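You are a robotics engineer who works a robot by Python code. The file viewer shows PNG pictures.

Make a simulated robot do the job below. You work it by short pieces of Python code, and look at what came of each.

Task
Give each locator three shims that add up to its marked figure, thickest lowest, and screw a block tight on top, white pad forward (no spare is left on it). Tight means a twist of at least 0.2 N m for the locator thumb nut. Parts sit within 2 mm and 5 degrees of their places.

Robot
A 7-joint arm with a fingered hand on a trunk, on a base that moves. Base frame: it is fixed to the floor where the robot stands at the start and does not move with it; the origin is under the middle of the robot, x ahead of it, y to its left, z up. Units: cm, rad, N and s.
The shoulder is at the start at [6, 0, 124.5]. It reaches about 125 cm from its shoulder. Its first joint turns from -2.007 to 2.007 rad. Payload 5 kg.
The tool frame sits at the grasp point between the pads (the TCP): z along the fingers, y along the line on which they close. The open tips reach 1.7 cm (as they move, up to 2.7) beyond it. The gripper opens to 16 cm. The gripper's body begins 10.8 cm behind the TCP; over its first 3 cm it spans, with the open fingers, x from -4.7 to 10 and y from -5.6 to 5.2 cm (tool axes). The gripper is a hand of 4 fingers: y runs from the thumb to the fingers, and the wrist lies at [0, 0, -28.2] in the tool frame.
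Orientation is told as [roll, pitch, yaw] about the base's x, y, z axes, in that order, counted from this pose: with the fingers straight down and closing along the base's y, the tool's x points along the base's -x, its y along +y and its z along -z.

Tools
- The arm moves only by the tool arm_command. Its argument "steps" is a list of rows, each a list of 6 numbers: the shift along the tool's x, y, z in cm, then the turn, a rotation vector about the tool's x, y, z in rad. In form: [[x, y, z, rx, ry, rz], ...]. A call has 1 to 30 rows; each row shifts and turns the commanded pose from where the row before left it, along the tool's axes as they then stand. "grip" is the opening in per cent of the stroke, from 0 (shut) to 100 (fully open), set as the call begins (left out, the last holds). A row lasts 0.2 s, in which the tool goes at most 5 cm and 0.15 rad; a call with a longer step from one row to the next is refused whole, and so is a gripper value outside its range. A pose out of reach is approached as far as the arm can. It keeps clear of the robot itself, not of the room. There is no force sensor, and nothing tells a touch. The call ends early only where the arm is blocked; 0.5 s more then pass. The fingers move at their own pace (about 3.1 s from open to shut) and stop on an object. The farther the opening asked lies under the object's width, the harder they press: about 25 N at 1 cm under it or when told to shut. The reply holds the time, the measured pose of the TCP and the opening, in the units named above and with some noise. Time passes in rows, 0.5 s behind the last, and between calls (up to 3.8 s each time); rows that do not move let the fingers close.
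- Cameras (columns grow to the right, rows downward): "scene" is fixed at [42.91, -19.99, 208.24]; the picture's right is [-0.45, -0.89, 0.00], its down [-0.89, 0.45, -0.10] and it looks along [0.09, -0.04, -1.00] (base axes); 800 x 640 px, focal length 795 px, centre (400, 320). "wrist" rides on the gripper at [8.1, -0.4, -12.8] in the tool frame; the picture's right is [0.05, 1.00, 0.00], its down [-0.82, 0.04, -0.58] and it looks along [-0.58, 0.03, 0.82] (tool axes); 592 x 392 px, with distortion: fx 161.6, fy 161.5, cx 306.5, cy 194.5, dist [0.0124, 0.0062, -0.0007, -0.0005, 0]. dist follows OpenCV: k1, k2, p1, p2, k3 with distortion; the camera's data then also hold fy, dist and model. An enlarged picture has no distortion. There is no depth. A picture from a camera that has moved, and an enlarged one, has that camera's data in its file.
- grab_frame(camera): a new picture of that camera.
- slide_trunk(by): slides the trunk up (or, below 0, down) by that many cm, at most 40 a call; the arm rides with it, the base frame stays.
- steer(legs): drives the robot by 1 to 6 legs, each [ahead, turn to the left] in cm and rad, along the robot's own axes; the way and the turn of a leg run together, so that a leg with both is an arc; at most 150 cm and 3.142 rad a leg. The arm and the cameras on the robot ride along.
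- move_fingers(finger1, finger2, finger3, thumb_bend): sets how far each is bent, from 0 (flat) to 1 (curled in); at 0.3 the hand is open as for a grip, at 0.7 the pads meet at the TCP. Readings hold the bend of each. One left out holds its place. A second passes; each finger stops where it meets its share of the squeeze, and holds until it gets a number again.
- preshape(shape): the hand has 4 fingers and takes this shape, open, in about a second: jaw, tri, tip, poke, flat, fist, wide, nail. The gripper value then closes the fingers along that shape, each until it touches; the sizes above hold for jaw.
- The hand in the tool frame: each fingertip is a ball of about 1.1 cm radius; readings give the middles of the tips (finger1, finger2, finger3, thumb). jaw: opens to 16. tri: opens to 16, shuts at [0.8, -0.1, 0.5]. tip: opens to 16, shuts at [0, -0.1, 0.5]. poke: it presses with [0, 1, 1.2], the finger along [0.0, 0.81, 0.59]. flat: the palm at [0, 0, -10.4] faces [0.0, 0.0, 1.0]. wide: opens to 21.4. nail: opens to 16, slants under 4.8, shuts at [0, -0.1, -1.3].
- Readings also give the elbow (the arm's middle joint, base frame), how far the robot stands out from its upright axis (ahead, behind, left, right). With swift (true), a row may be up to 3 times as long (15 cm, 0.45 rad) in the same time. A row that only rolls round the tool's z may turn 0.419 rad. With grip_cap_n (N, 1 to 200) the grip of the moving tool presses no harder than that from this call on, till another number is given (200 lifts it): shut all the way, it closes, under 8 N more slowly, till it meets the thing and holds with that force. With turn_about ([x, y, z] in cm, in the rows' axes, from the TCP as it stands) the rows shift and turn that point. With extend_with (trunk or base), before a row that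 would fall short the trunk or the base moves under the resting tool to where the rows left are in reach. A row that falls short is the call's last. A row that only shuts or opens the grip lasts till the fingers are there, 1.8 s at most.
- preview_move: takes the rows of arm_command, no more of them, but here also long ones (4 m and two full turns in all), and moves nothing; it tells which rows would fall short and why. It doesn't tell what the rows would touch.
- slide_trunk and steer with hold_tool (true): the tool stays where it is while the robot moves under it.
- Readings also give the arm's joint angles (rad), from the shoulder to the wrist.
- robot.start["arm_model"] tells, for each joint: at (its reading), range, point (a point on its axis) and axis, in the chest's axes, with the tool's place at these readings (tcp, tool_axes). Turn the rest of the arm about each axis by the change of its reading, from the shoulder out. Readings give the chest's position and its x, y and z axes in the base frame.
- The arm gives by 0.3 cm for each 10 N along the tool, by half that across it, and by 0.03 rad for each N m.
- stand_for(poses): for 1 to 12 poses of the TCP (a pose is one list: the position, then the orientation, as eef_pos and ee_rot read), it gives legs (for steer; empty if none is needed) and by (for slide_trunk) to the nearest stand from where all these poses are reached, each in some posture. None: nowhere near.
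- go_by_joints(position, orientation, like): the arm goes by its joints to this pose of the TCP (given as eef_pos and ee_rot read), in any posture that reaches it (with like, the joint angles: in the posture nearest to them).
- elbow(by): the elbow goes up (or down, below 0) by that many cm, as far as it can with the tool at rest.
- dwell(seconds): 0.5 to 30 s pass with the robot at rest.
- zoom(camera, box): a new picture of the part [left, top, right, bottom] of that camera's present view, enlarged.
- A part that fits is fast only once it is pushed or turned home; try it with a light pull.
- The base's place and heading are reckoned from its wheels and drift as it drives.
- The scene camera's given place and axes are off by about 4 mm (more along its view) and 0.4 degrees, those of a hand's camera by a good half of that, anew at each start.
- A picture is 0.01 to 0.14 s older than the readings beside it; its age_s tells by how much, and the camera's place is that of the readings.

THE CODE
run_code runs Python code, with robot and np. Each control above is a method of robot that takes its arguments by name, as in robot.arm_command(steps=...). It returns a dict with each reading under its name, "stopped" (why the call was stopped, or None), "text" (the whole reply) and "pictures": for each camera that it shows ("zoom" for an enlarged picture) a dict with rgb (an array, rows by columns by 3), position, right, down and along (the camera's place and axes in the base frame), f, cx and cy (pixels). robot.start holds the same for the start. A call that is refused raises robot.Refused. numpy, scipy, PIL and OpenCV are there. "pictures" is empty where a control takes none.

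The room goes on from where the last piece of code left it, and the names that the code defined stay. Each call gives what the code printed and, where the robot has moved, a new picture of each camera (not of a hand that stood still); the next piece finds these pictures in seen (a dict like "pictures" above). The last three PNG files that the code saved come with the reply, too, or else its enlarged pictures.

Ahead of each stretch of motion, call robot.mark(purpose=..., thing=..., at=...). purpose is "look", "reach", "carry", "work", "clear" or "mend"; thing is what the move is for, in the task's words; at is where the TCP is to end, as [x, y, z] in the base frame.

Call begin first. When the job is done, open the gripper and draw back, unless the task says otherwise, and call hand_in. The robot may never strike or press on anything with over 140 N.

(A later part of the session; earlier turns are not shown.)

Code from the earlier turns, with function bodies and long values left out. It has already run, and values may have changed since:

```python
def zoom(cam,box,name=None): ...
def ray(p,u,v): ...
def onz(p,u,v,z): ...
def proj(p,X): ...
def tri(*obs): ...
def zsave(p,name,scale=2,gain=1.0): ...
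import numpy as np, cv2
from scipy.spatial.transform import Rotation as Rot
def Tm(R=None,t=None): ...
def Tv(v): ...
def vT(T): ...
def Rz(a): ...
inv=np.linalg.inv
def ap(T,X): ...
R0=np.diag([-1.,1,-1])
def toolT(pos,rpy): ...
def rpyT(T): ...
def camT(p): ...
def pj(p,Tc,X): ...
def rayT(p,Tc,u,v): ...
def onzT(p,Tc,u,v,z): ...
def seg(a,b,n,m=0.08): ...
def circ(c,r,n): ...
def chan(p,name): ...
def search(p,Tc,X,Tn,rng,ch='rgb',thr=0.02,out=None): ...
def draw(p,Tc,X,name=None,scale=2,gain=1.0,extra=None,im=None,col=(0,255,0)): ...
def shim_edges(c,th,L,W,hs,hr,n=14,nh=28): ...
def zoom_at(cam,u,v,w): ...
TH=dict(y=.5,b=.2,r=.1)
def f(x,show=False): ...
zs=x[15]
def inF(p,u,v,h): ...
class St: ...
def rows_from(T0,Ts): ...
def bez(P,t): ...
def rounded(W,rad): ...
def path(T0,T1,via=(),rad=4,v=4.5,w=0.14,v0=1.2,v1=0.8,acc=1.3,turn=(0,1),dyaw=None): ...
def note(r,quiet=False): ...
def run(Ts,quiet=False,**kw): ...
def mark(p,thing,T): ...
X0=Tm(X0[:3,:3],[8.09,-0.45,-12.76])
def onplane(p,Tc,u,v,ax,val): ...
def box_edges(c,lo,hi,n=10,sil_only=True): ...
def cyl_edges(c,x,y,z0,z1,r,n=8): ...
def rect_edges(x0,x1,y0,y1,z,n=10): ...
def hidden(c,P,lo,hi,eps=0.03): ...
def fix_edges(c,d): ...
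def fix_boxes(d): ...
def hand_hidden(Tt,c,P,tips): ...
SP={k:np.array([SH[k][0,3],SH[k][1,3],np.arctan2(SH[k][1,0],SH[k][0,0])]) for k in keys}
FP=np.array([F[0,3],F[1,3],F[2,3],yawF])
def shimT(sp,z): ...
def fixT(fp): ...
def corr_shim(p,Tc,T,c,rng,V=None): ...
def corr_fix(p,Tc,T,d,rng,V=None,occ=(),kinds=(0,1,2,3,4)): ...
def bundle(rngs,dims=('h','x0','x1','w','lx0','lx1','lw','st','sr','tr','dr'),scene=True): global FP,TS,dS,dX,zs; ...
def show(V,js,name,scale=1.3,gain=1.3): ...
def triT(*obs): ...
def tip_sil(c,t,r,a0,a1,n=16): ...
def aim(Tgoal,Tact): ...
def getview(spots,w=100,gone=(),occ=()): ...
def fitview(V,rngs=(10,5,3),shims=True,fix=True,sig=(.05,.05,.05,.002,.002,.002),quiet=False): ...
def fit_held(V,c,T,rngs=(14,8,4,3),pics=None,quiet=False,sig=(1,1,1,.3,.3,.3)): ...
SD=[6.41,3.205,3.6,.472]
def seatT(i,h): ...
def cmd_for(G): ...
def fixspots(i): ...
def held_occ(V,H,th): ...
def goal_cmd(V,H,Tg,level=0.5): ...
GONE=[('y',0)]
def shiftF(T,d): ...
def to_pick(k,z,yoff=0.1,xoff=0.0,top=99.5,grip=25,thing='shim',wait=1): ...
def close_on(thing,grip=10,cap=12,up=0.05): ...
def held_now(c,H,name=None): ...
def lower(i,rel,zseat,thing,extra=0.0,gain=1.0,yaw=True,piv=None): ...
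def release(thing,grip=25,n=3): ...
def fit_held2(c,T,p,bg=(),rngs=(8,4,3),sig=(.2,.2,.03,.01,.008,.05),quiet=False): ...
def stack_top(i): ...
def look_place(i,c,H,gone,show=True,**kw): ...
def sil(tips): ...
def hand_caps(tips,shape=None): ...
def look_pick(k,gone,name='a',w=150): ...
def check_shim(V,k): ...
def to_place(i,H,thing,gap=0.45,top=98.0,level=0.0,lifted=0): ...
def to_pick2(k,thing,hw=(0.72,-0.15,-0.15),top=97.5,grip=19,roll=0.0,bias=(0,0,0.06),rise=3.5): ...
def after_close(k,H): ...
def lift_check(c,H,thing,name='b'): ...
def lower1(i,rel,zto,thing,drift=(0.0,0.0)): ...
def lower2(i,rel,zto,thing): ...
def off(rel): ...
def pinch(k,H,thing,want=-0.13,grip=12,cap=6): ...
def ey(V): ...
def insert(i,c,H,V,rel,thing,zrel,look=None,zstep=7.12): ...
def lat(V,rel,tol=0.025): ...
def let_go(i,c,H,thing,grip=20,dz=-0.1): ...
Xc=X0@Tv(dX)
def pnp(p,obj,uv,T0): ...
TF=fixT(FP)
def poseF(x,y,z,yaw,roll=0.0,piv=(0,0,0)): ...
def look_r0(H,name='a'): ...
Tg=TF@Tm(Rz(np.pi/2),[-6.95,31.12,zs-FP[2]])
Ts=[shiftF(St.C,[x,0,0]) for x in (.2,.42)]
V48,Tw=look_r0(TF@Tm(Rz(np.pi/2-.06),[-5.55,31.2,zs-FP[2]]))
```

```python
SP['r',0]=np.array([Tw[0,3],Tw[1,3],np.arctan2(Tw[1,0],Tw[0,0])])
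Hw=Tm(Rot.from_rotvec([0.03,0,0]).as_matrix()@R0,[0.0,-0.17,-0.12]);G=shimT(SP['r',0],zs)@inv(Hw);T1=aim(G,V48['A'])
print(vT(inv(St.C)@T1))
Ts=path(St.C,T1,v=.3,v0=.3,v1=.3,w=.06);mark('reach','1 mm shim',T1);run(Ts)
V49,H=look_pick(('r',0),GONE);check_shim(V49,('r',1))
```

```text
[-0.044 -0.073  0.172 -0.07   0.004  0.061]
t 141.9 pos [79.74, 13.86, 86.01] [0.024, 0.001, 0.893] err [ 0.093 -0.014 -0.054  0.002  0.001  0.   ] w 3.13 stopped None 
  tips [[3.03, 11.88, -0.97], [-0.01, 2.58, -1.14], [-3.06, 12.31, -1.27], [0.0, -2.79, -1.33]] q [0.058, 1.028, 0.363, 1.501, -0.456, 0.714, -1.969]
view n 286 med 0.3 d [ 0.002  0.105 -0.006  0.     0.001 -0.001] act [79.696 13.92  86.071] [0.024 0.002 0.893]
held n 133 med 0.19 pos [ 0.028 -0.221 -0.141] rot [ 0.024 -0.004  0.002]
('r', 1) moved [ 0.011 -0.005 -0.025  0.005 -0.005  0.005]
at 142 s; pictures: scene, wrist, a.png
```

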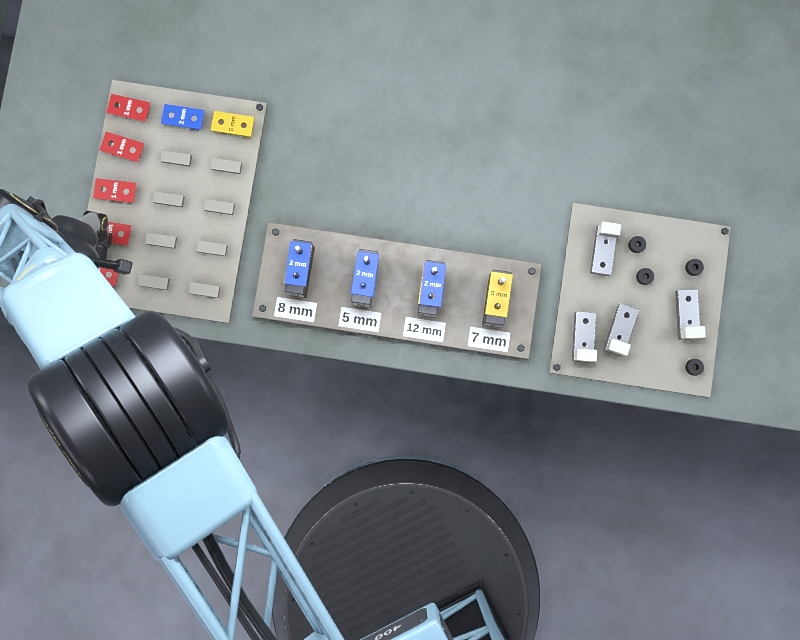

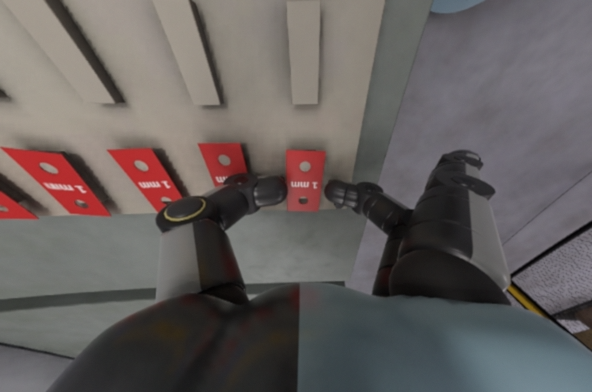

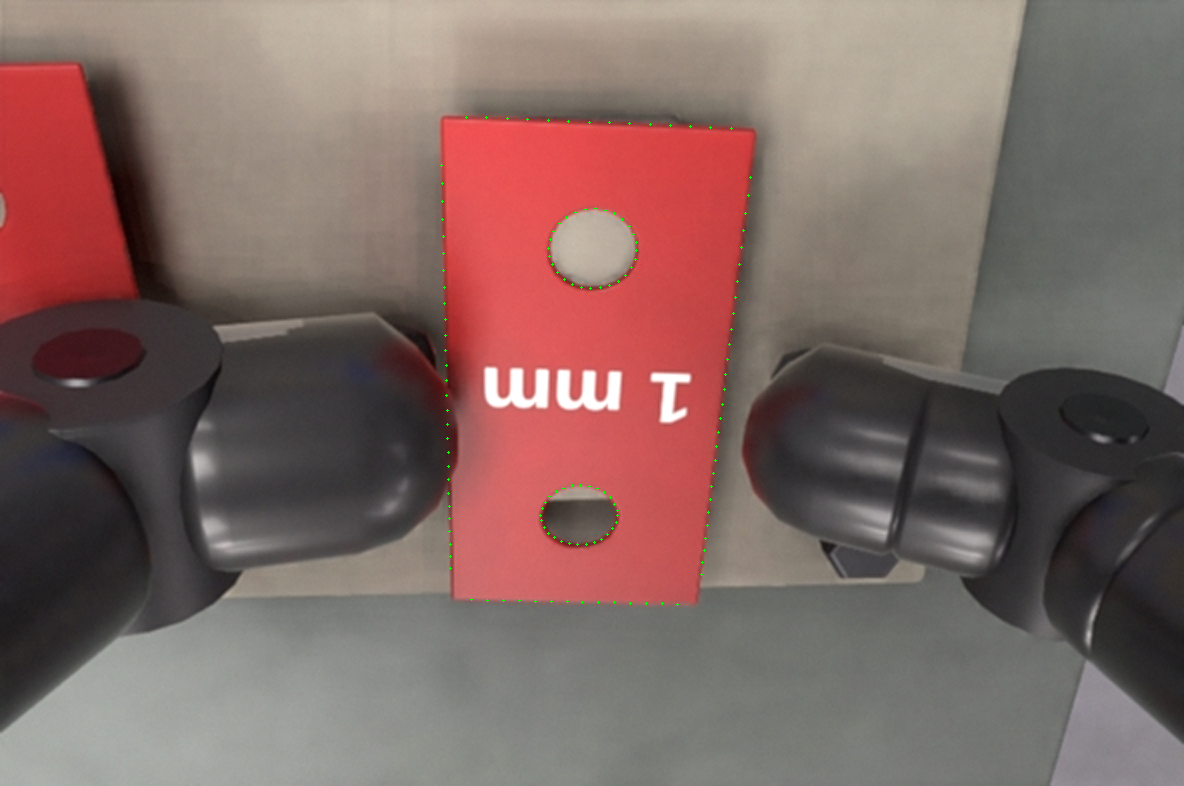

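```python
def held_fit(c,H,name=None,w=130,sig=(.3,.3,.2,.2,.2,.1)):
    p=zoom_at('wrist',306,180,w);H2=fit_held2(c,H,p,rngs=(20,14,8,4,3),sig=sig)
    if name: draw(p,Xc,ap(H2,shim_edges(ap(inv(H2),X0[:3,3]),TH[c],*SD)[0]),name,2.2,1.8)
    return H2
close_on('1 mm shim',grip=13,cap=2,up=0.0);print(St.r['bend'])
H=held_fit('r',H,'a')
Ts=[Tm(t=[0,0,z])@St.C for z in (.2,.45)];mark('carry','1 mm shim',Ts[-1]);run(Ts);print(St.r['bend'])
H=held_fit('r',H,'b')
note(robot.dwell(seconds=1.2));print(St.r['bend'])
H=held_fit('r',H,'c')
```

```text
t 143.3 pos [79.76, 13.83, 86.06] [0.024, 0.001, 0.893] err [ 0.104 -0.047 -0.104  0.002  0.001  0.   ] w 2.33 stopped None 
  tips [[3.03, 11.88, -0.97], [0.02, 1.99, -1.23], [-2.98, 11.61, -0.76], [0.04, -2.5, -1.54]] q [0.058, 1.028, 0.363, 1.501, -0.456, 0.714, -1.969]
[0.06, 0.71, 0.09, 0.54]
held n 118 med 0.25 pos [ 0.006 -0.162 -0.095] rot [ 0.025 -0.008  0.005]
t 144.2 pos [79.75, 14.02, 86.51] [0.024, 0.001, 0.893] err [-0.037  0.08  -0.101  0.002  0.001  0.   ] w 2.13 stopped None 
  tips [[3.0, 11.59, -0.7], [0.02, 1.99, -1.23], [-2.98, 11.61, -0.76], [0.03, -2.35, -1.41]] q [0.058, 1.023, 0.365, 1.499, -0.454, 0.719, -1.97]
[0.1, 0.71, 0.1, 0.55]
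held n 114 med 0.28 pos [ 0.009 -0.203 -0.02 ] rot [-0.004 -0.008  0.006]
t 145.4 pos [79.75, 14.01, 86.5] [0.024, 0.001, 0.893] err [-0.03   0.073 -0.091  0.002  0.001  0.   ] w 2.05 stopped None 
  tips [[3.02, 12.21, -1.17], [0.02, 1.92, -1.13], [-3.06, 12.03, -0.99], [0.03, -2.35, -1.41]] q [0.058, 1.023, 0.365, 1.499, -0.454, 0.719, -1.97]
[0.03, 0.71, 0.05, 0.55]
held n 112 med 0.25 pos [ 0.003 -0.23   0.012] rot [-0.023 -0.01   0.005]
at 145 s; pictures: scene, wrist, a.png, b.png, c.png
```

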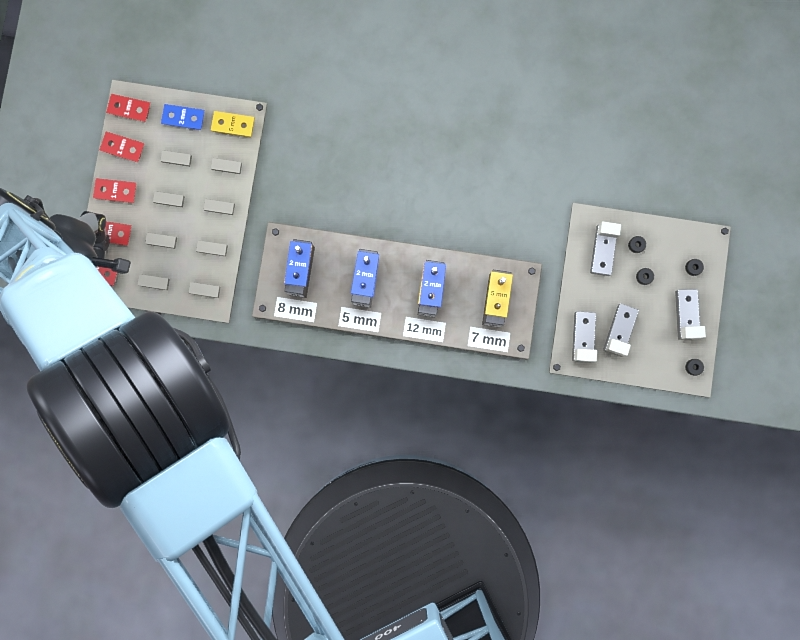

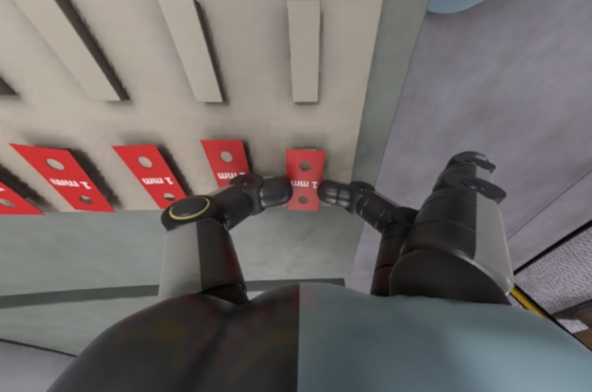

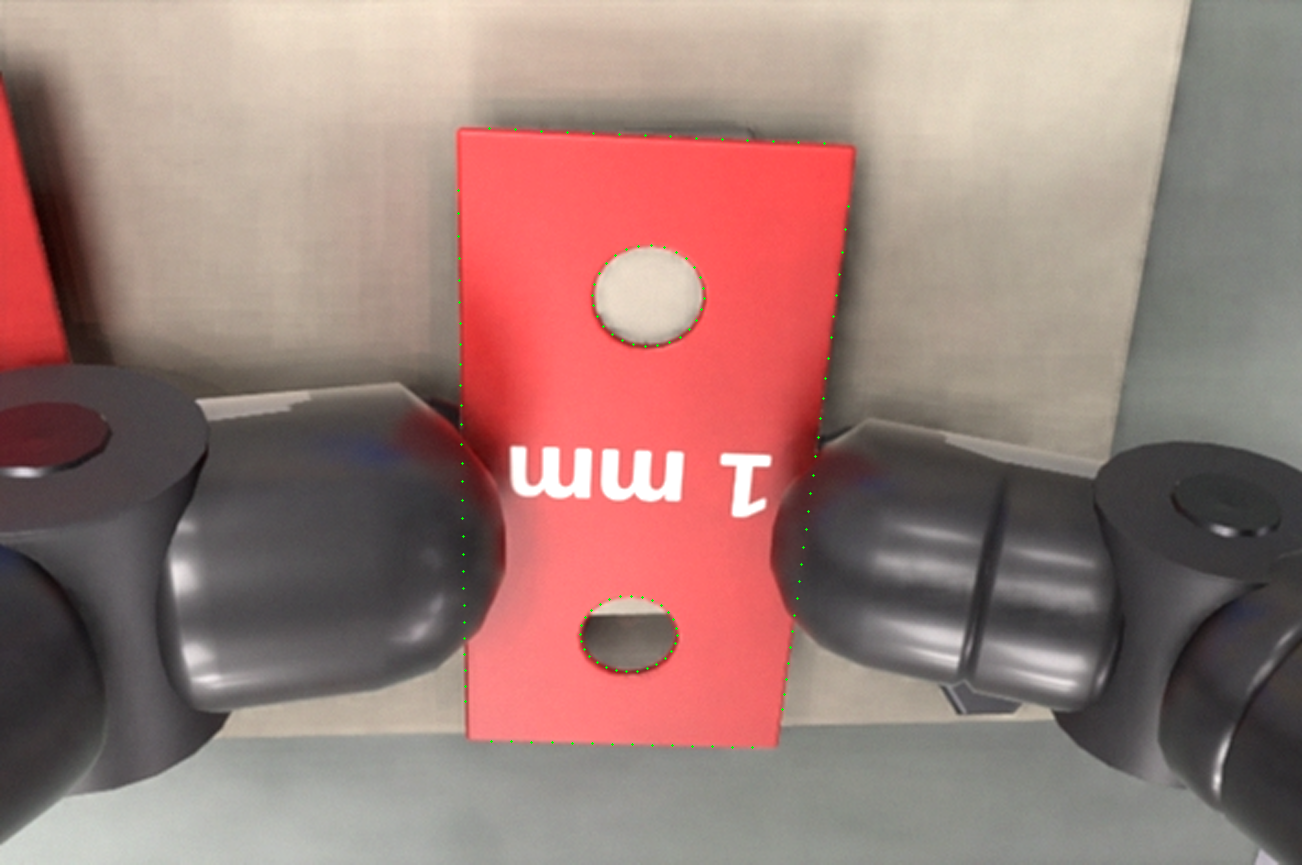

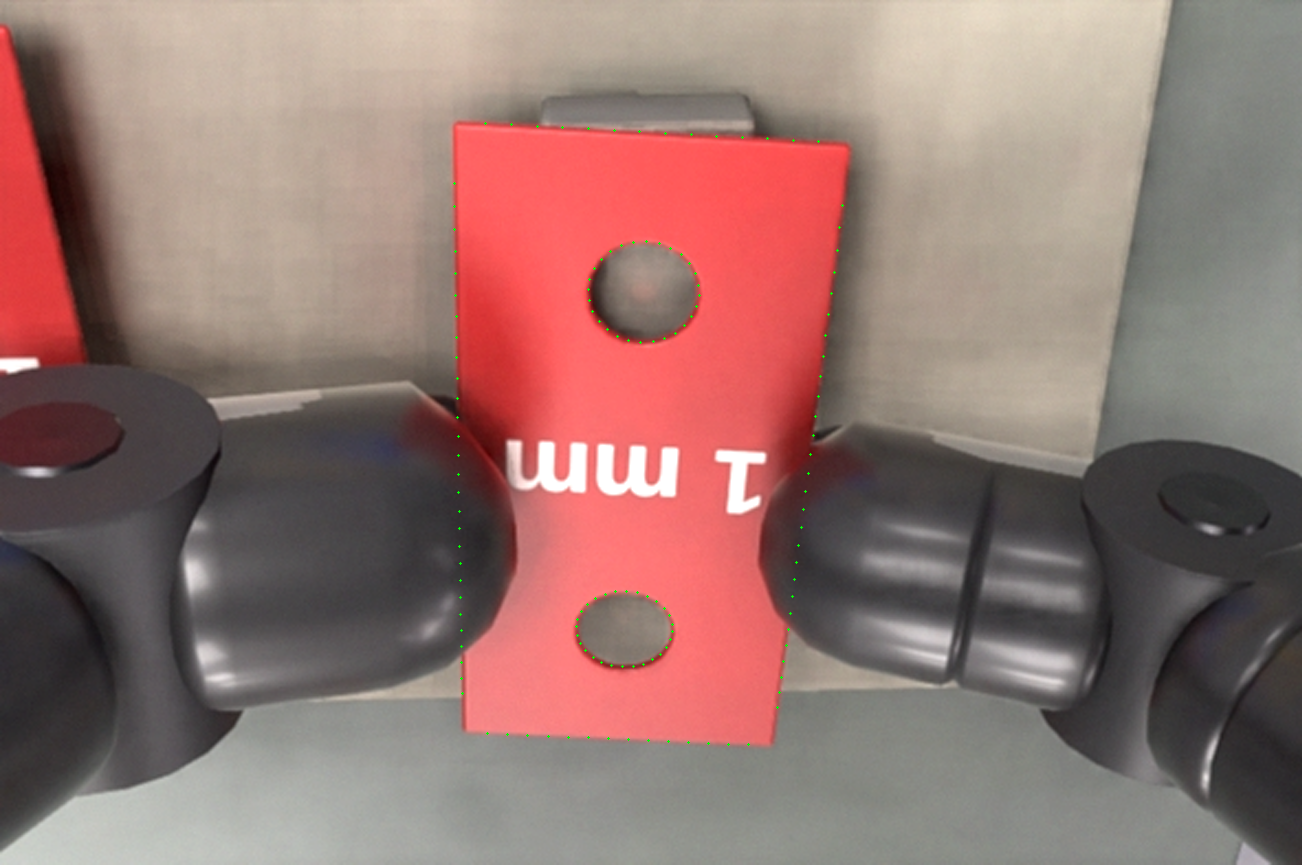

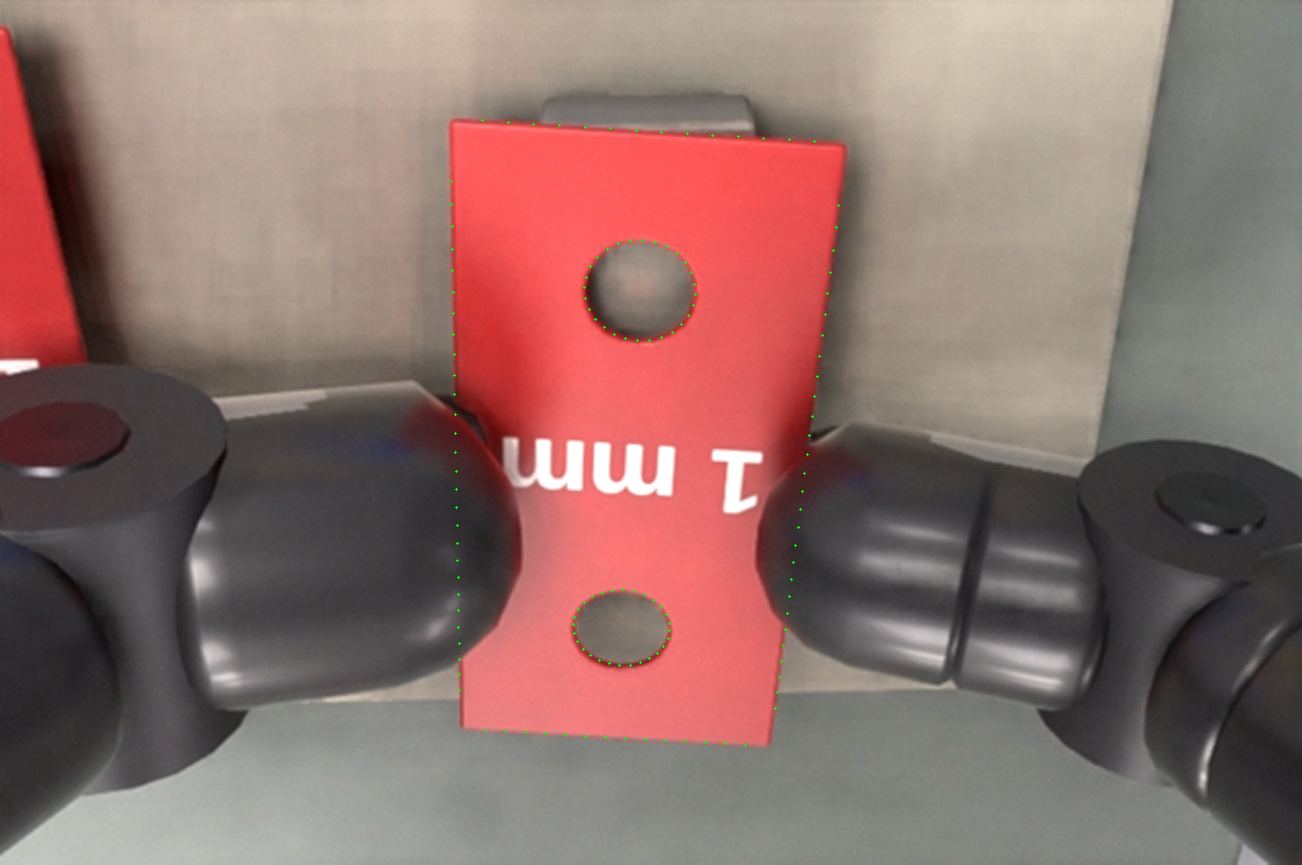

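```python
Ts=[St.C@Tm(t=[0,-.05,.2]),St.C@Tm(t=[0,-.05,.33])];mark('mend','1 mm shim',Ts[-1]);run(Ts)
run([St.C,St.C],grip=19.5)
V50,Tw=look_r0(shimT(SP['r',0],zs))
```

```text
t 146.2 pos [79.85, 14.0, 86.19] [0.024, 0.001, 0.893] err [-0.085  0.031 -0.114  0.002  0.001  0.   ] w 2.04 stopped None 
  tips [[2.94, 11.99, -1.12], [0.02, 1.92, -1.13], [-2.99, 11.93, -1.02], [0.03, -2.35, -1.41]] q [0.059, 1.026, 0.365, 1.499, -0.456, 0.716, -1.97]
t 147.8 pos [79.87, 14.01, 86.17] [0.024, 0.001, 0.893] err [-0.105  0.021 -0.094  0.002  0.001  0.   ] w 3.18 stopped None 
  tips [[2.98, 11.71, -0.83], [-0.06, 2.6, -1.22], [-3.03, 12.13, -1.08], [0.01, -2.9, -1.43]] q [0.059, 1.026, 0.363, 1.499, -0.456, 0.716, -1.97]
view n 344 med 0.31 d [ 0.059  0.12  -0.07  -0.002  0.001 -0.001] act [79.766 13.914 86.214] [0.024 0.001 0.893]
held n 136 med 0.16 pos [ 0.013 -0.246  0.03 ] rot [ 0.024 -0.008  0.006]
corners in F [[-3.921 27.919 -0.219]
 [-3.511 34.306 -0.172]
 [-7.115 28.124 -0.221]
 [-6.705 34.511 -0.175]]
nails in F [[-3.542 31.115 -0.259]
 [-7.521 31.417 -0.195]]
at 148 s; pictures: scene, wrist, a.png
```

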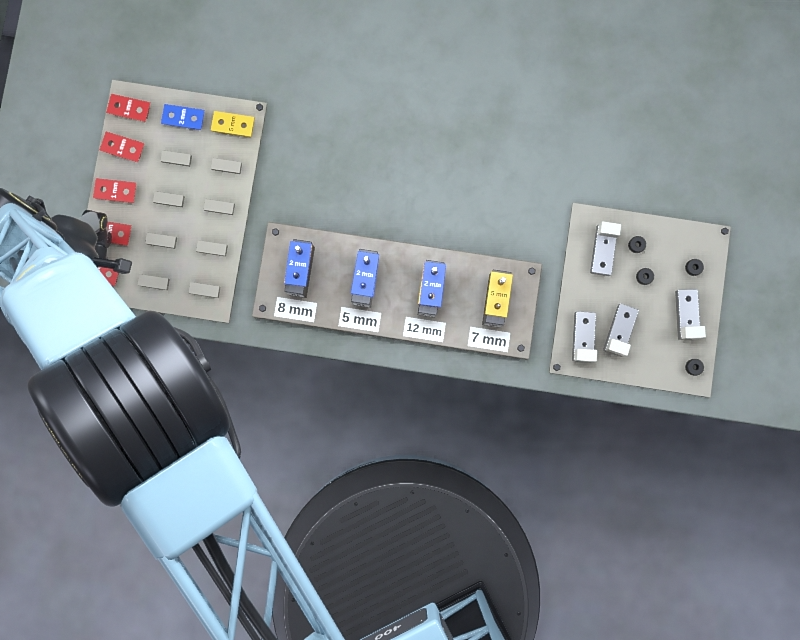

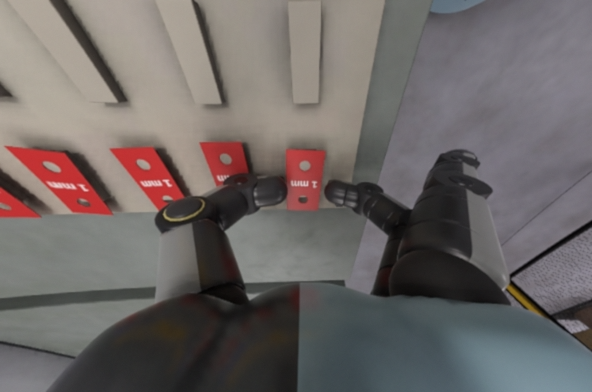

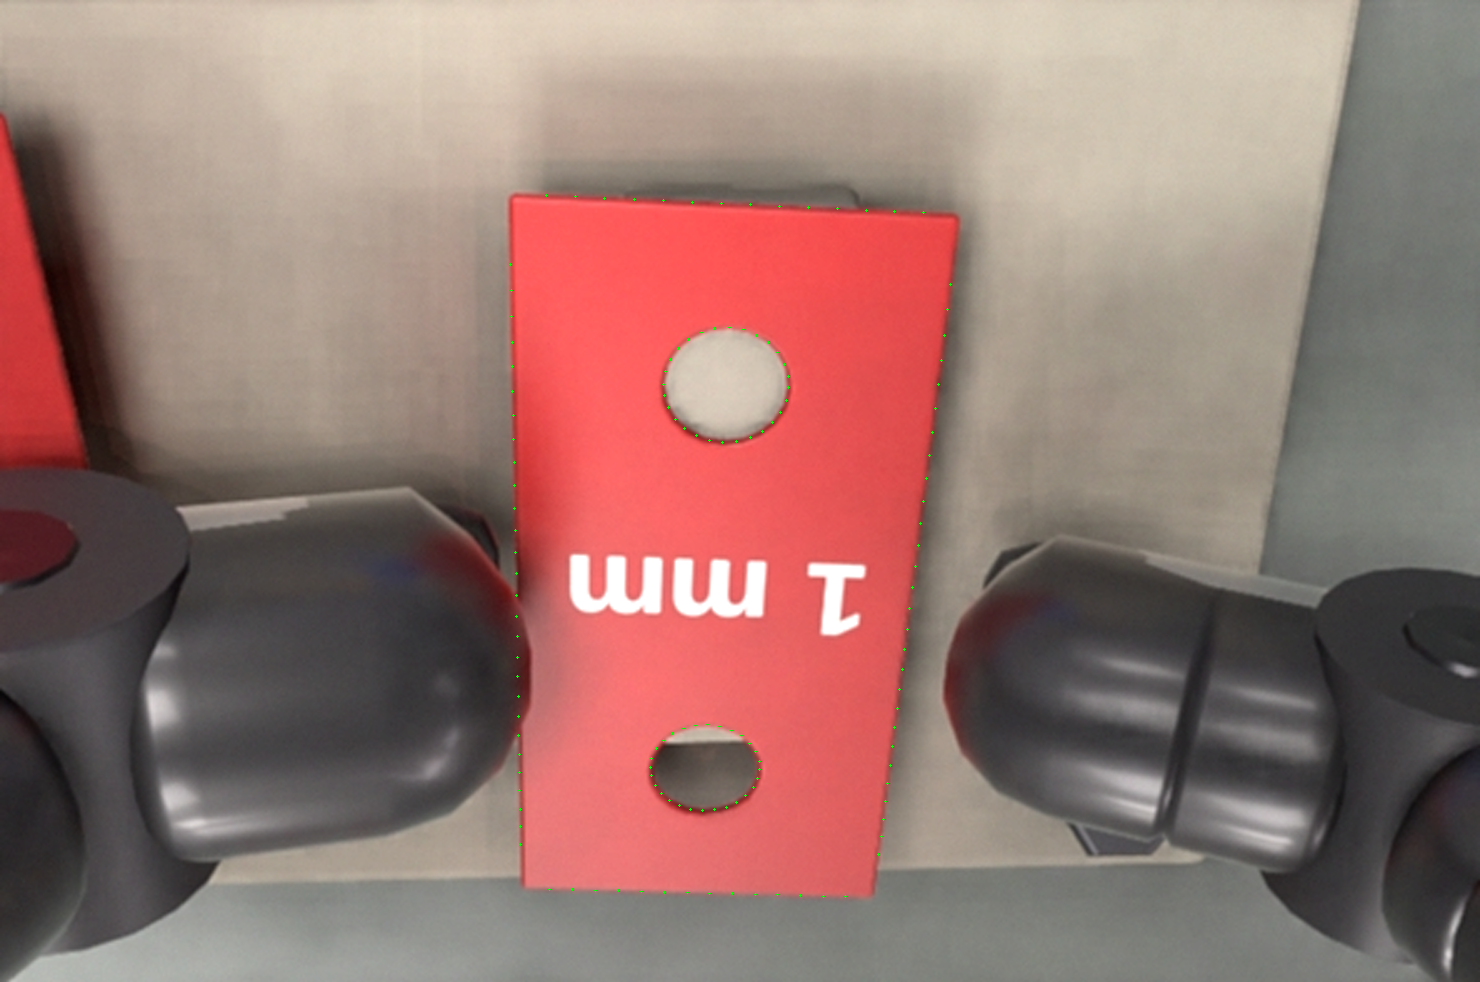

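```python
import os
SP['r',0]=np.array([Tw[0,3],Tw[1,3],np.arctan2(Tw[1,0],Tw[0,0])])
ps=robot.grab_frame(camera='scene')['pictures']['scene'];zsave(ps,'a',1.5)
pw=robot.grab_frame(camera='wrist')['pictures']['wrist'];zsave(pw,'b',2,1.4)
print(SP)
```

```text
{('y', 0): array([70.058,  0.098,  0.953]), ('y', 1): array([75.458, -3.569,  0.954]), ('y', 2): array([80.178, -8.594,  0.916]), ('y', 3): array([ 86.202, -11.225,   0.951]), ('y', 4): array([ 91.575, -15.053,   0.95 ]), ('b', 0): array([75.455,  7.068,  0.865]), ('b', 1): array([80.097,  2.937,  0.951]), ('b', 2): array([84.792, -1.292,  0.967]), ('b', 3): array([90.842, -4.713,  0.952]), ('b', 4): array([96.221, -8.539,  0.951]), ('r', 0): array([79.949, 13.751,  0.888]), ('r', 1): array([84.721,  9.453,  0.95 ]), ('r', 2): array([90.34 ,  5.957,  0.993]), ('r', 3): array([96.152,  2.031,  0.802]), ('r', 4): array([101.409,  -1.523,   0.88 ])}
at 148 s; pictures: a.png, b.png
```

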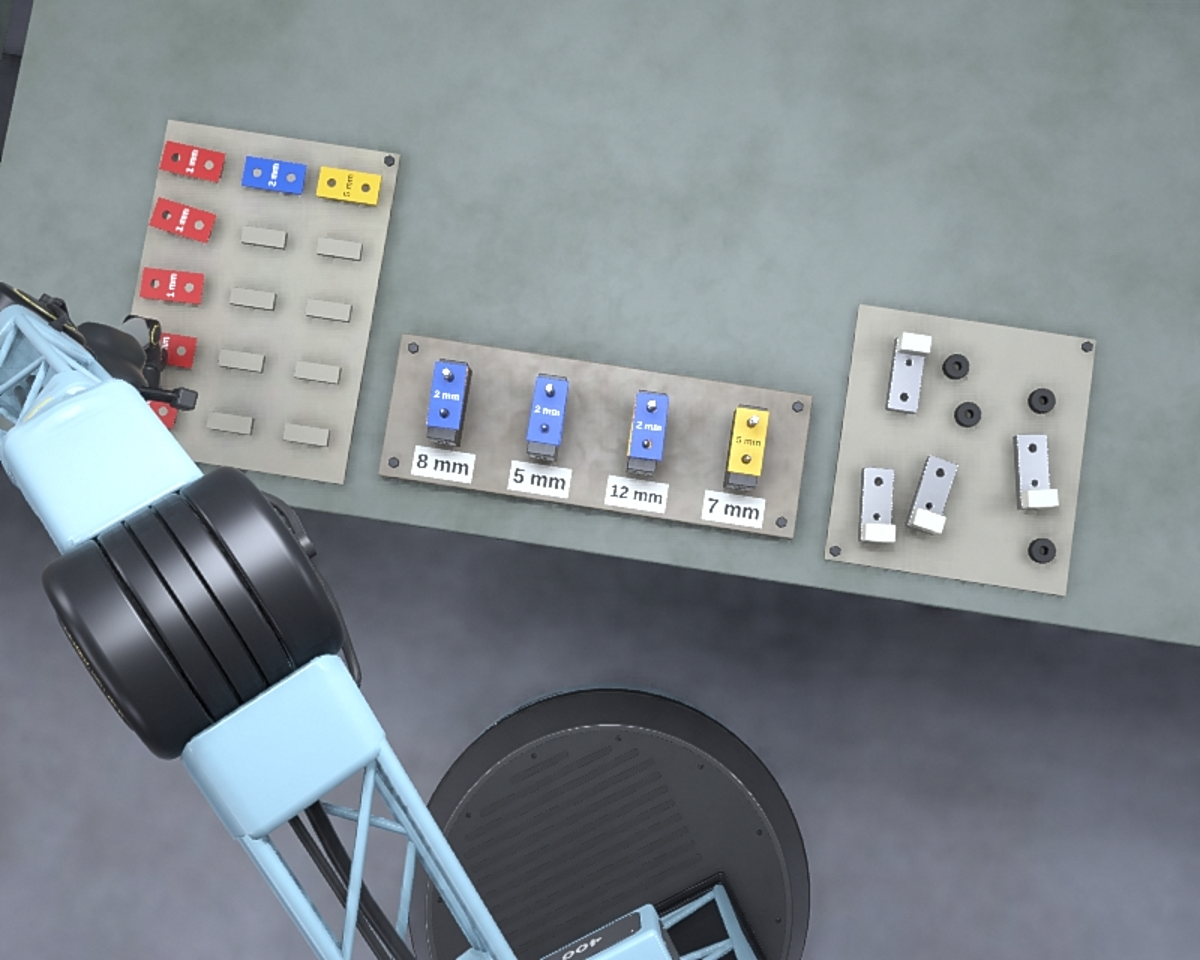

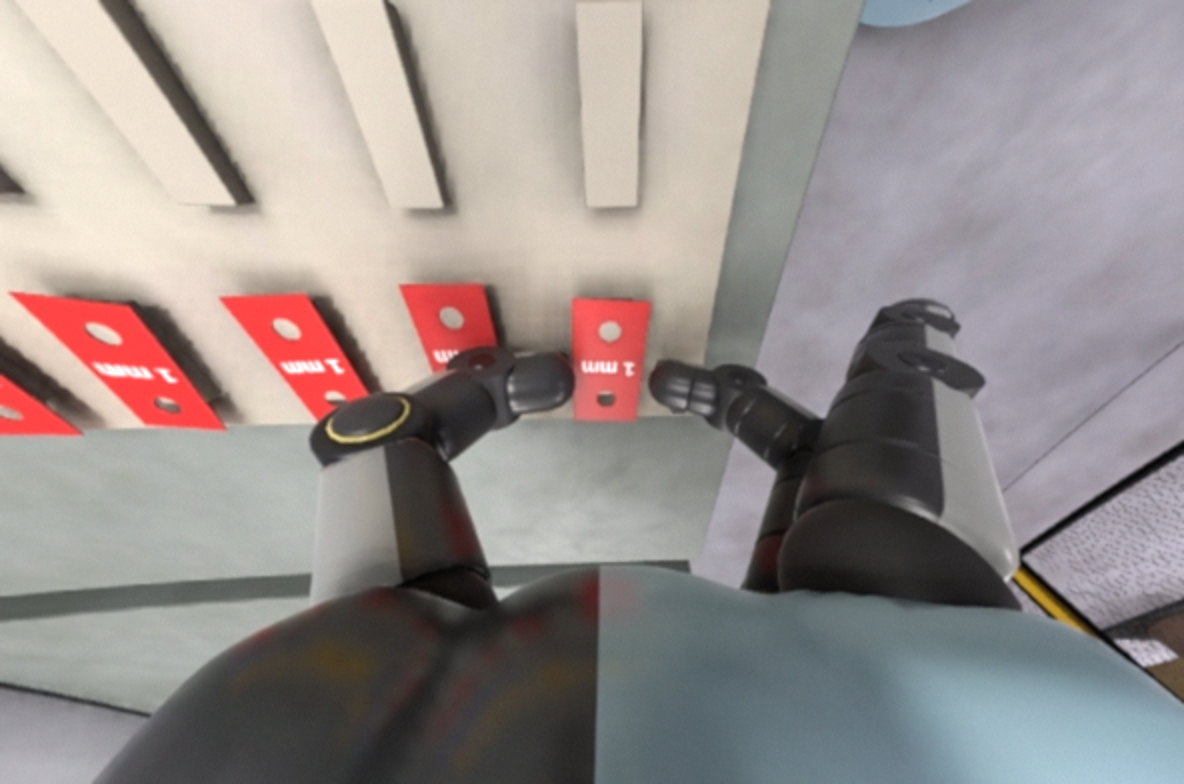

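```python
k=('r',0);sp=SP[k];BIAS=np.array([0,0,0.08])
G=toolT([sp[0],sp[1],87.55],[0,0,sp[2]])@Tm(t=[-0.03,0.15,0]);T1=cmd_for(G)
Tup=Tm(t=[0,0,2.2])@T1
mark('mend','1 mm shim',T1)
run(path(St.C,Tup,via=[St.C[:3,3]+[0,0,1.6]],rad=.5,v0=.5,v1=.6,acc=.5))
note(robot.preshape(shape='jaw'))
run([Tup],grip=24,grip_cap_n=3)
if St.r['width']>4.3: run([Tup])
print(St.r['width'],St.r['bend'])
if St.r['width']<4.3:
    run(path(St.C,T1,v0=.7,v1=.25,acc=.3))
    V,H=look_pick(k,GONE);print(St.r['bend'])
    p=zoom_at('wrist',306,185,110);zsave(p,'b',2,2.0)
```

```text
t 149.1 pos [79.77, 13.8, 89.89] [0.0, 0.002, 0.887] err [ 0.105  0.02  -0.22  -0.     0.002  0.001] w 3.18 stopped None 
  tips [[3.02, 12.39, -1.54], [-0.06, 2.6, -1.22], [-2.99, 12.32, -1.29], [0.01, -2.9, -1.43]] q [0.054, 0.969, 0.365, 1.522, -0.454, 0.738, -1.951]
t 150.0 pos [79.77, 13.78, 89.89] [0.0, 0.002, 0.887] err [ 0.12   0.007 -0.22  -0.     0.002  0.001] w 15.91 stopped None 
  tips [[2.99, 9.13, 0.62], [-0.03, 8.6, 0.7], [-3.05, 9.16, 0.55], [-0.06, -8.97, 0.47]] q [0.054, 0.969, 0.363, 1.522, -0.456, 0.738, -1.951]
t 153.0 pos [79.77, 13.78, 89.89] [0.0, 0.002, 0.887] err [ 0.12   0.007 -0.22  -0.     0.002  0.001] w 4.06 stopped None 
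  tips [[2.91, 2.92, 0.64], [0.03, 3.0, 0.61], [-3.04, 2.93, 0.61], [-0.06, -3.39, 0.46]] q [0.054, 0.969, 0.363, 1.522, -0.456, 0.738, -1.951]
4.06 [0.61, 0.61, 0.61, 0.59]
t 154.7 pos [79.83, 13.67, 87.56] [0.0, 0.002, 0.887] err [ 0.168 -0.109 -0.09  -0.     0.002  0.001] w 3.84 stopped None 
  tips [[2.91, 2.92, 0.64], [0.03, 3.0, 0.61], [-3.04, 2.93, 0.61], [0.04, -3.2, 0.35]] q [0.038, 0.993, 0.337, 1.517, -0.443, 0.71, -1.96]
view n 352 med 0.36 d [ 0.209  0.088  0.023 -0.001  0.002  0.001] act [79.847 13.764 87.588] [0.001 0.004 0.884]
held n 145 med 0.16 pos [-0.054 -0.093  1.388] rot [ 0.001 -0.006 -0.003]
[0.61, 0.61, 0.61, 0.6]
at 155 s; pictures: scene, wrist, a.png, b.png
```

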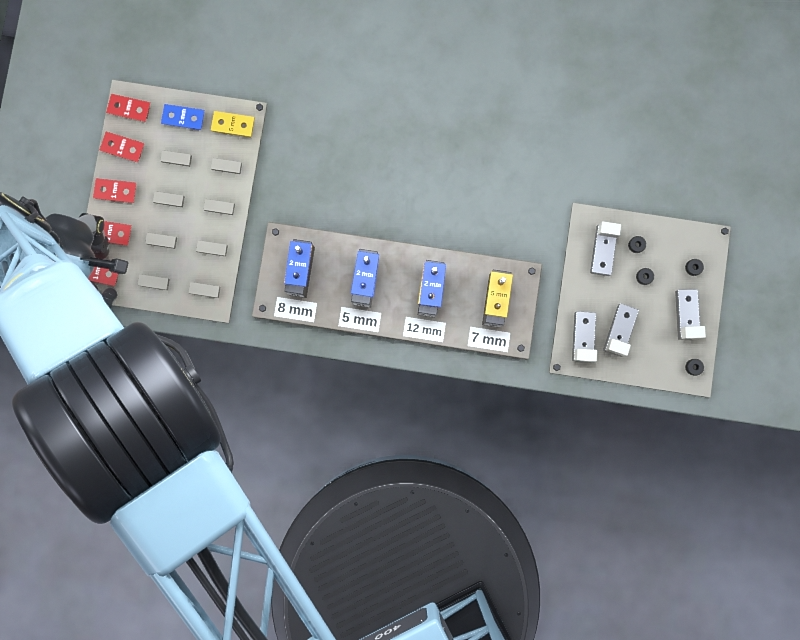

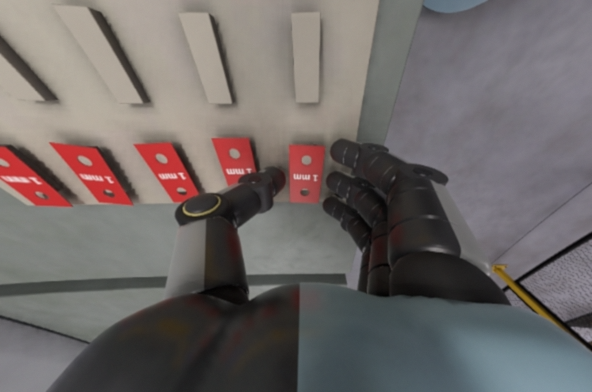

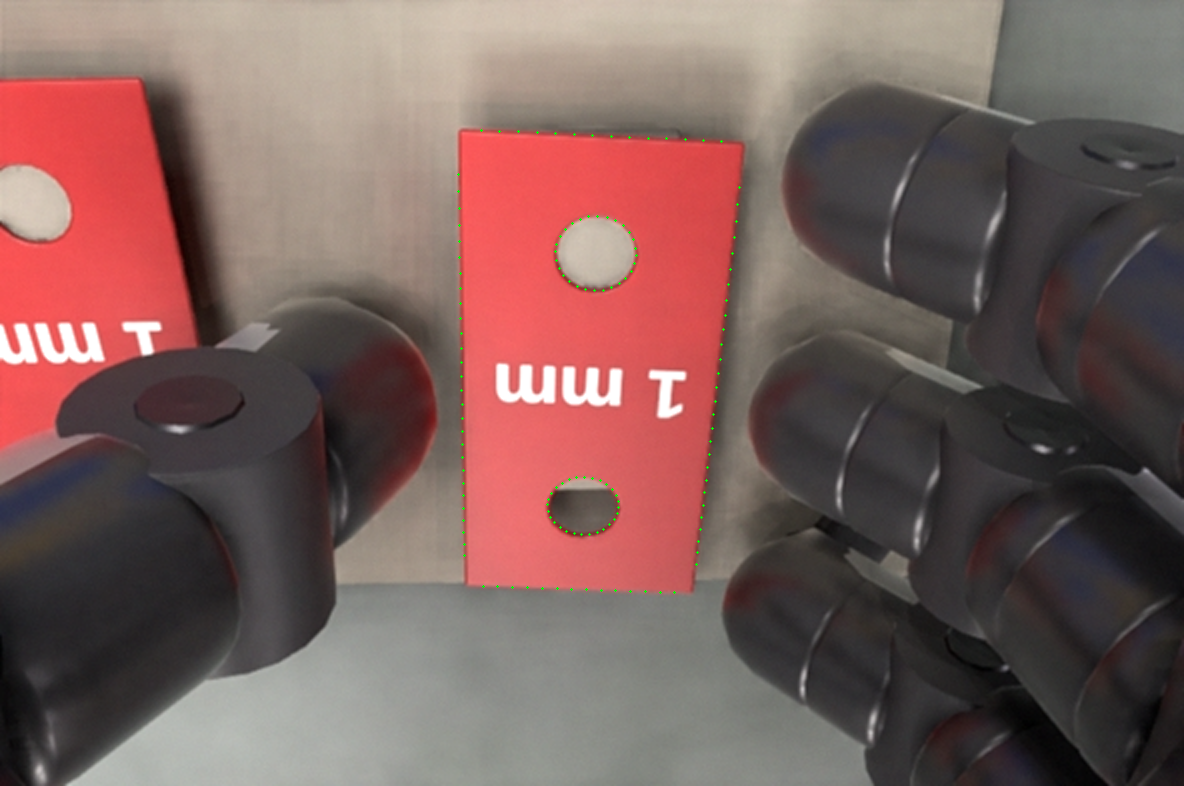

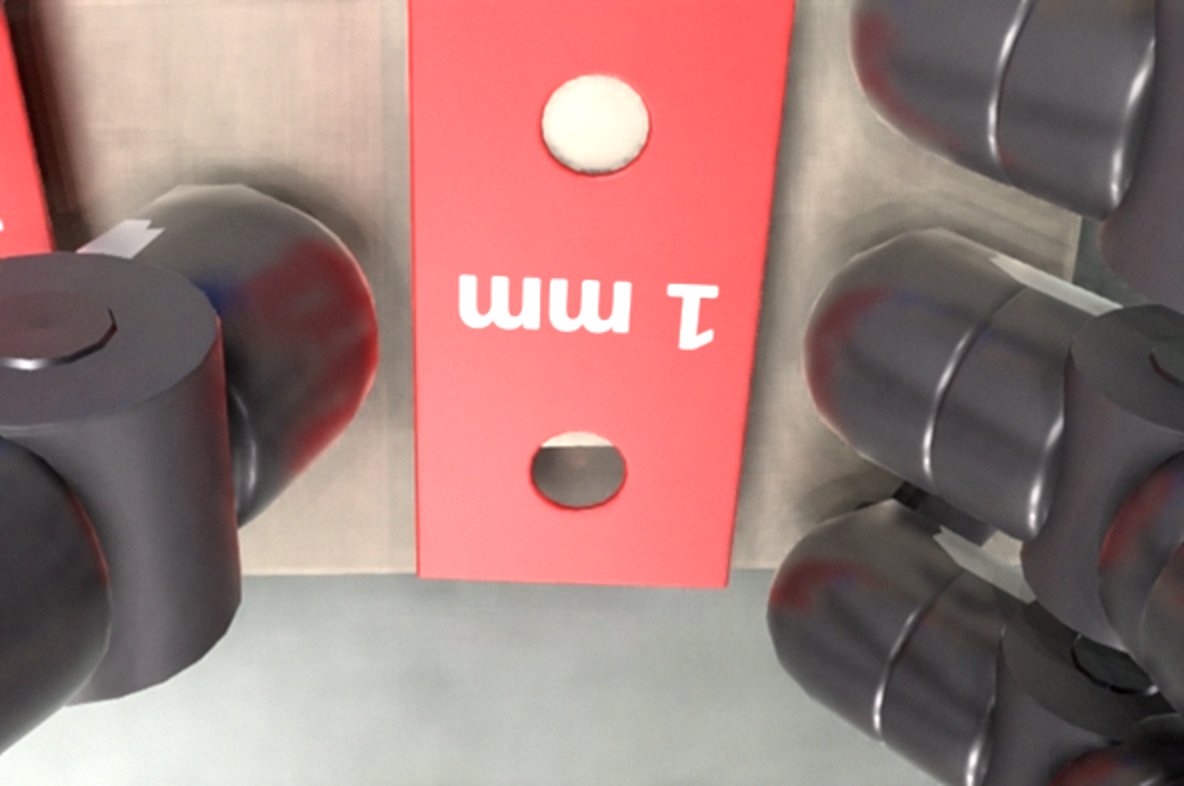

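```python
close_on('1 mm shim',grip=10,cap=3,up=-0.16);print(St.r['bend'])
H0=H.copy()
H=after_close(k,H)
p=zoom_at('wrist',306,185,110);zsave(p,'b',2,2.0)
```

```text
t 155.8 pos [79.89, 13.65, 87.51] [-0.002, 0.002, 0.887] err [ 0.145 -0.168 -0.2    0.002  0.002  0.001] w 2.66 stopped None 
  tips [[3.02, 2.41, 0.66], [0.06, 2.41, 0.72], [-2.98, 2.35, 0.6], [-0.09, -2.6, 0.32]] q [0.038, 0.993, 0.337, 1.518, -0.445, 0.709, -1.96]
[0.63, 0.63, 0.64, 0.63]
view n 375 med 0.36 d [-0.037  0.097  0.121  0.     0.002 -0.001] act [79.798 13.694 87.507] [-0.001  0.005  0.885]
held n 119 med 0.25 pos [-0.133 -0.125  1.326] rot [ 0.001 -0.01   0.002]
moved [-0.013 -0.045 -0.023 -0.002 -0.005 -0.004] [0.63, 0.63, 0.64, 0.63]
at 156 s; pictures: scene, wrist, a.png, b.png
```

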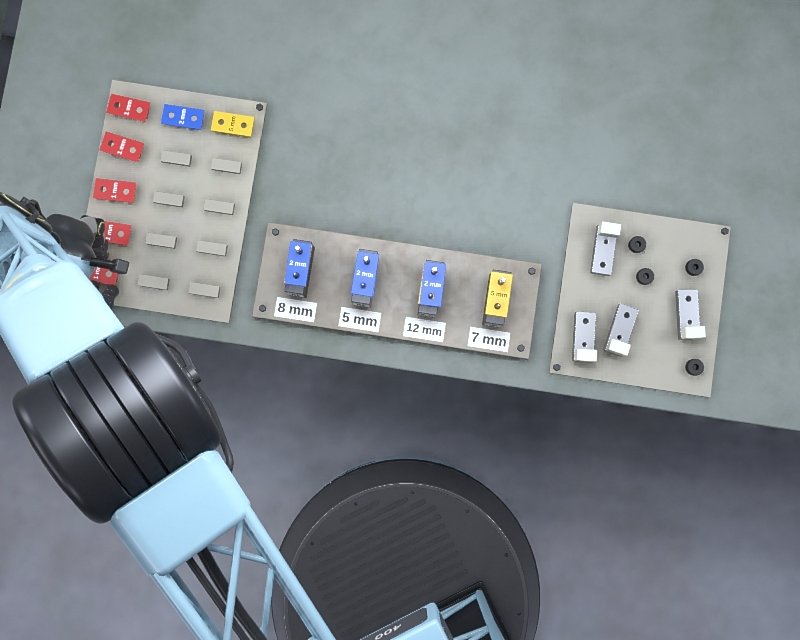

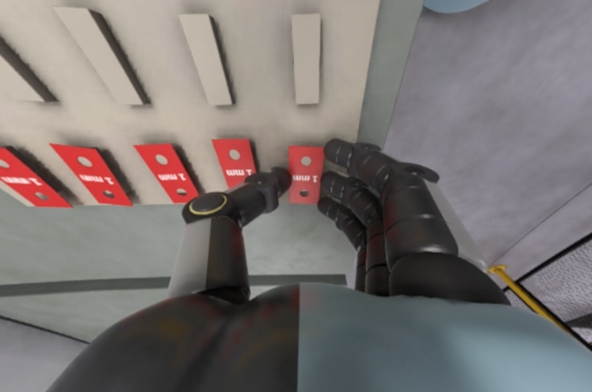

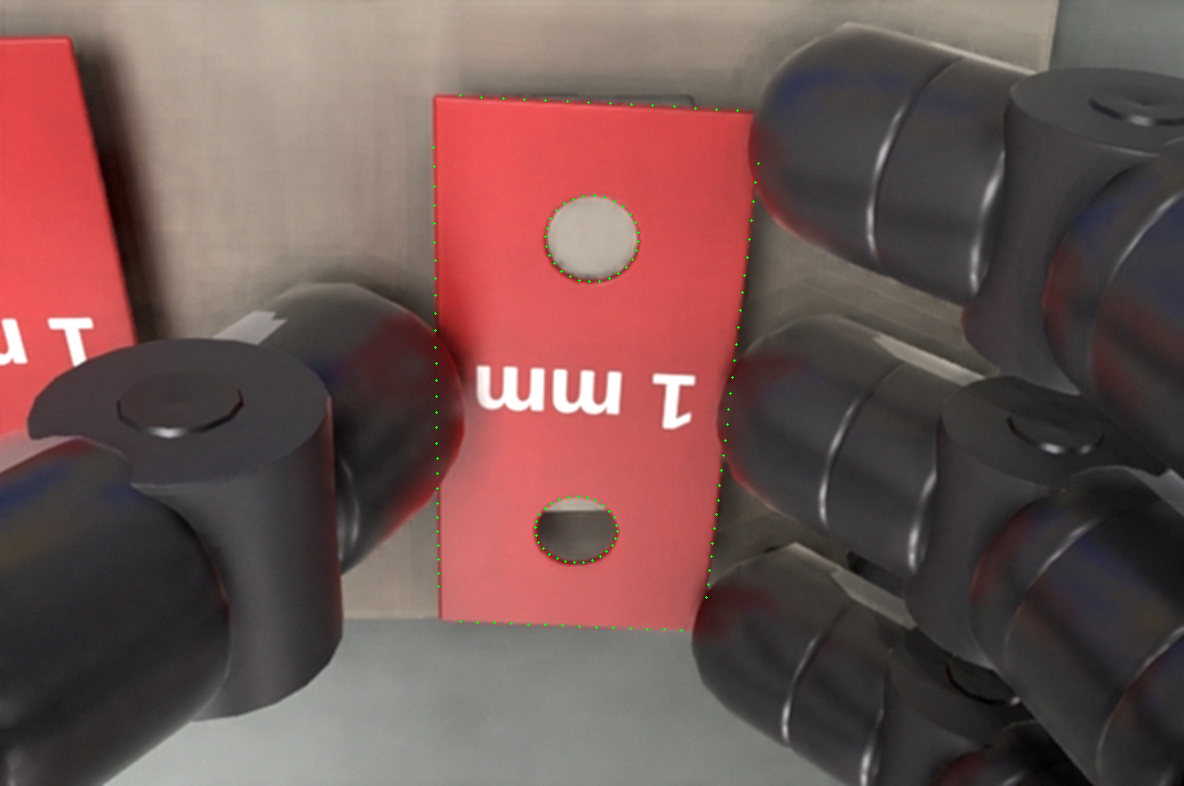

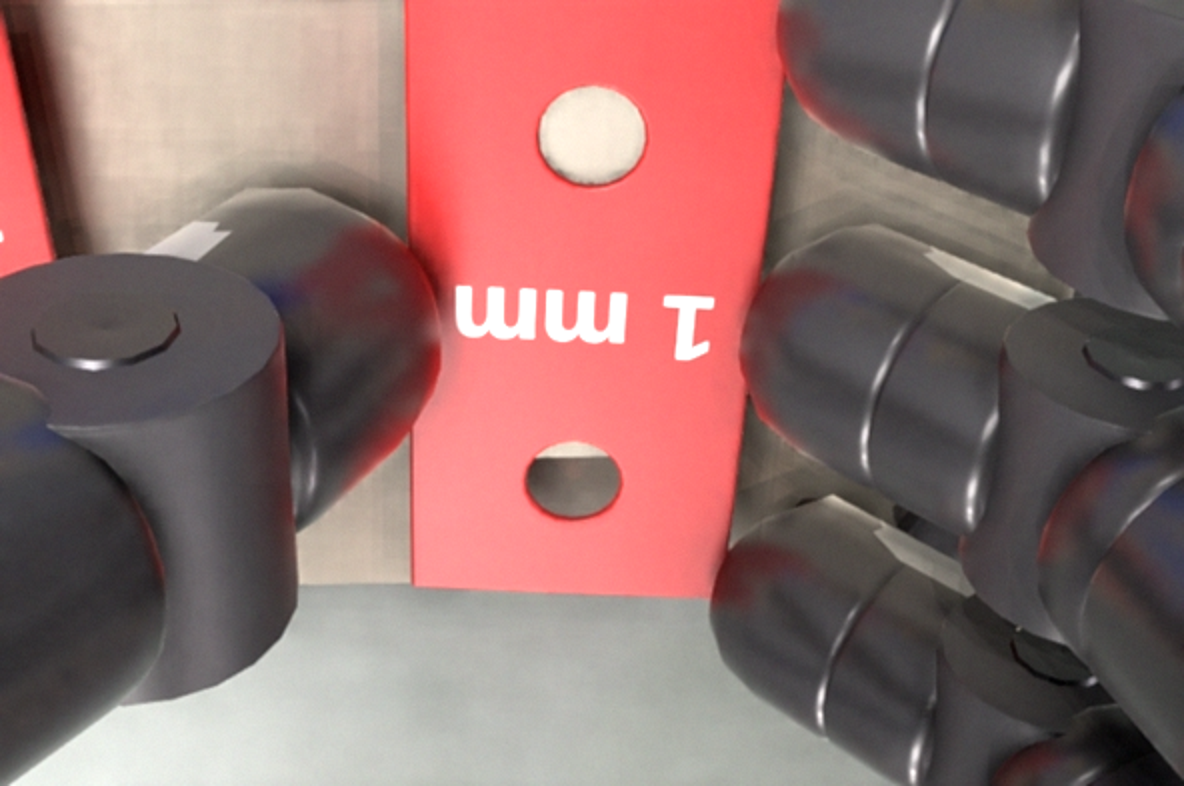

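```python
Ts=[Tm(t=[0,0,z])@St.C for z in (.25,.55)]
mark('carry','1 mm shim',Ts[-1]);run(Ts);print(St.r['bend'])
H1=held_fit('r',H,'a');print('slip',vT(inv(H)@H1))
```

```text
t 156.6 pos [79.86, 13.73, 88.03] [0.0, 0.002, 0.887] err [ 0.102 -0.094 -0.17  -0.     0.002  0.001] w 2.28 stopped None 
  tips [[3.01, 2.21, 0.63], [0.06, 2.19, 0.64], [-2.91, 2.17, 0.57], [-0.01, -2.2, 0.28]] q [0.04, 0.988, 0.34, 1.517, -0.443, 0.716, -1.962]
[0.64, 0.64, 0.64, 0.64]
held n 111 med 0.22 pos [-0.106 -0.158  1.808] rot [ 0.001 -0.011 -0.013]
slip [-0.031 -0.033 -0.482  0.    -0.001  0.015]
at 157 s; pictures: scene, wrist, a.png
```

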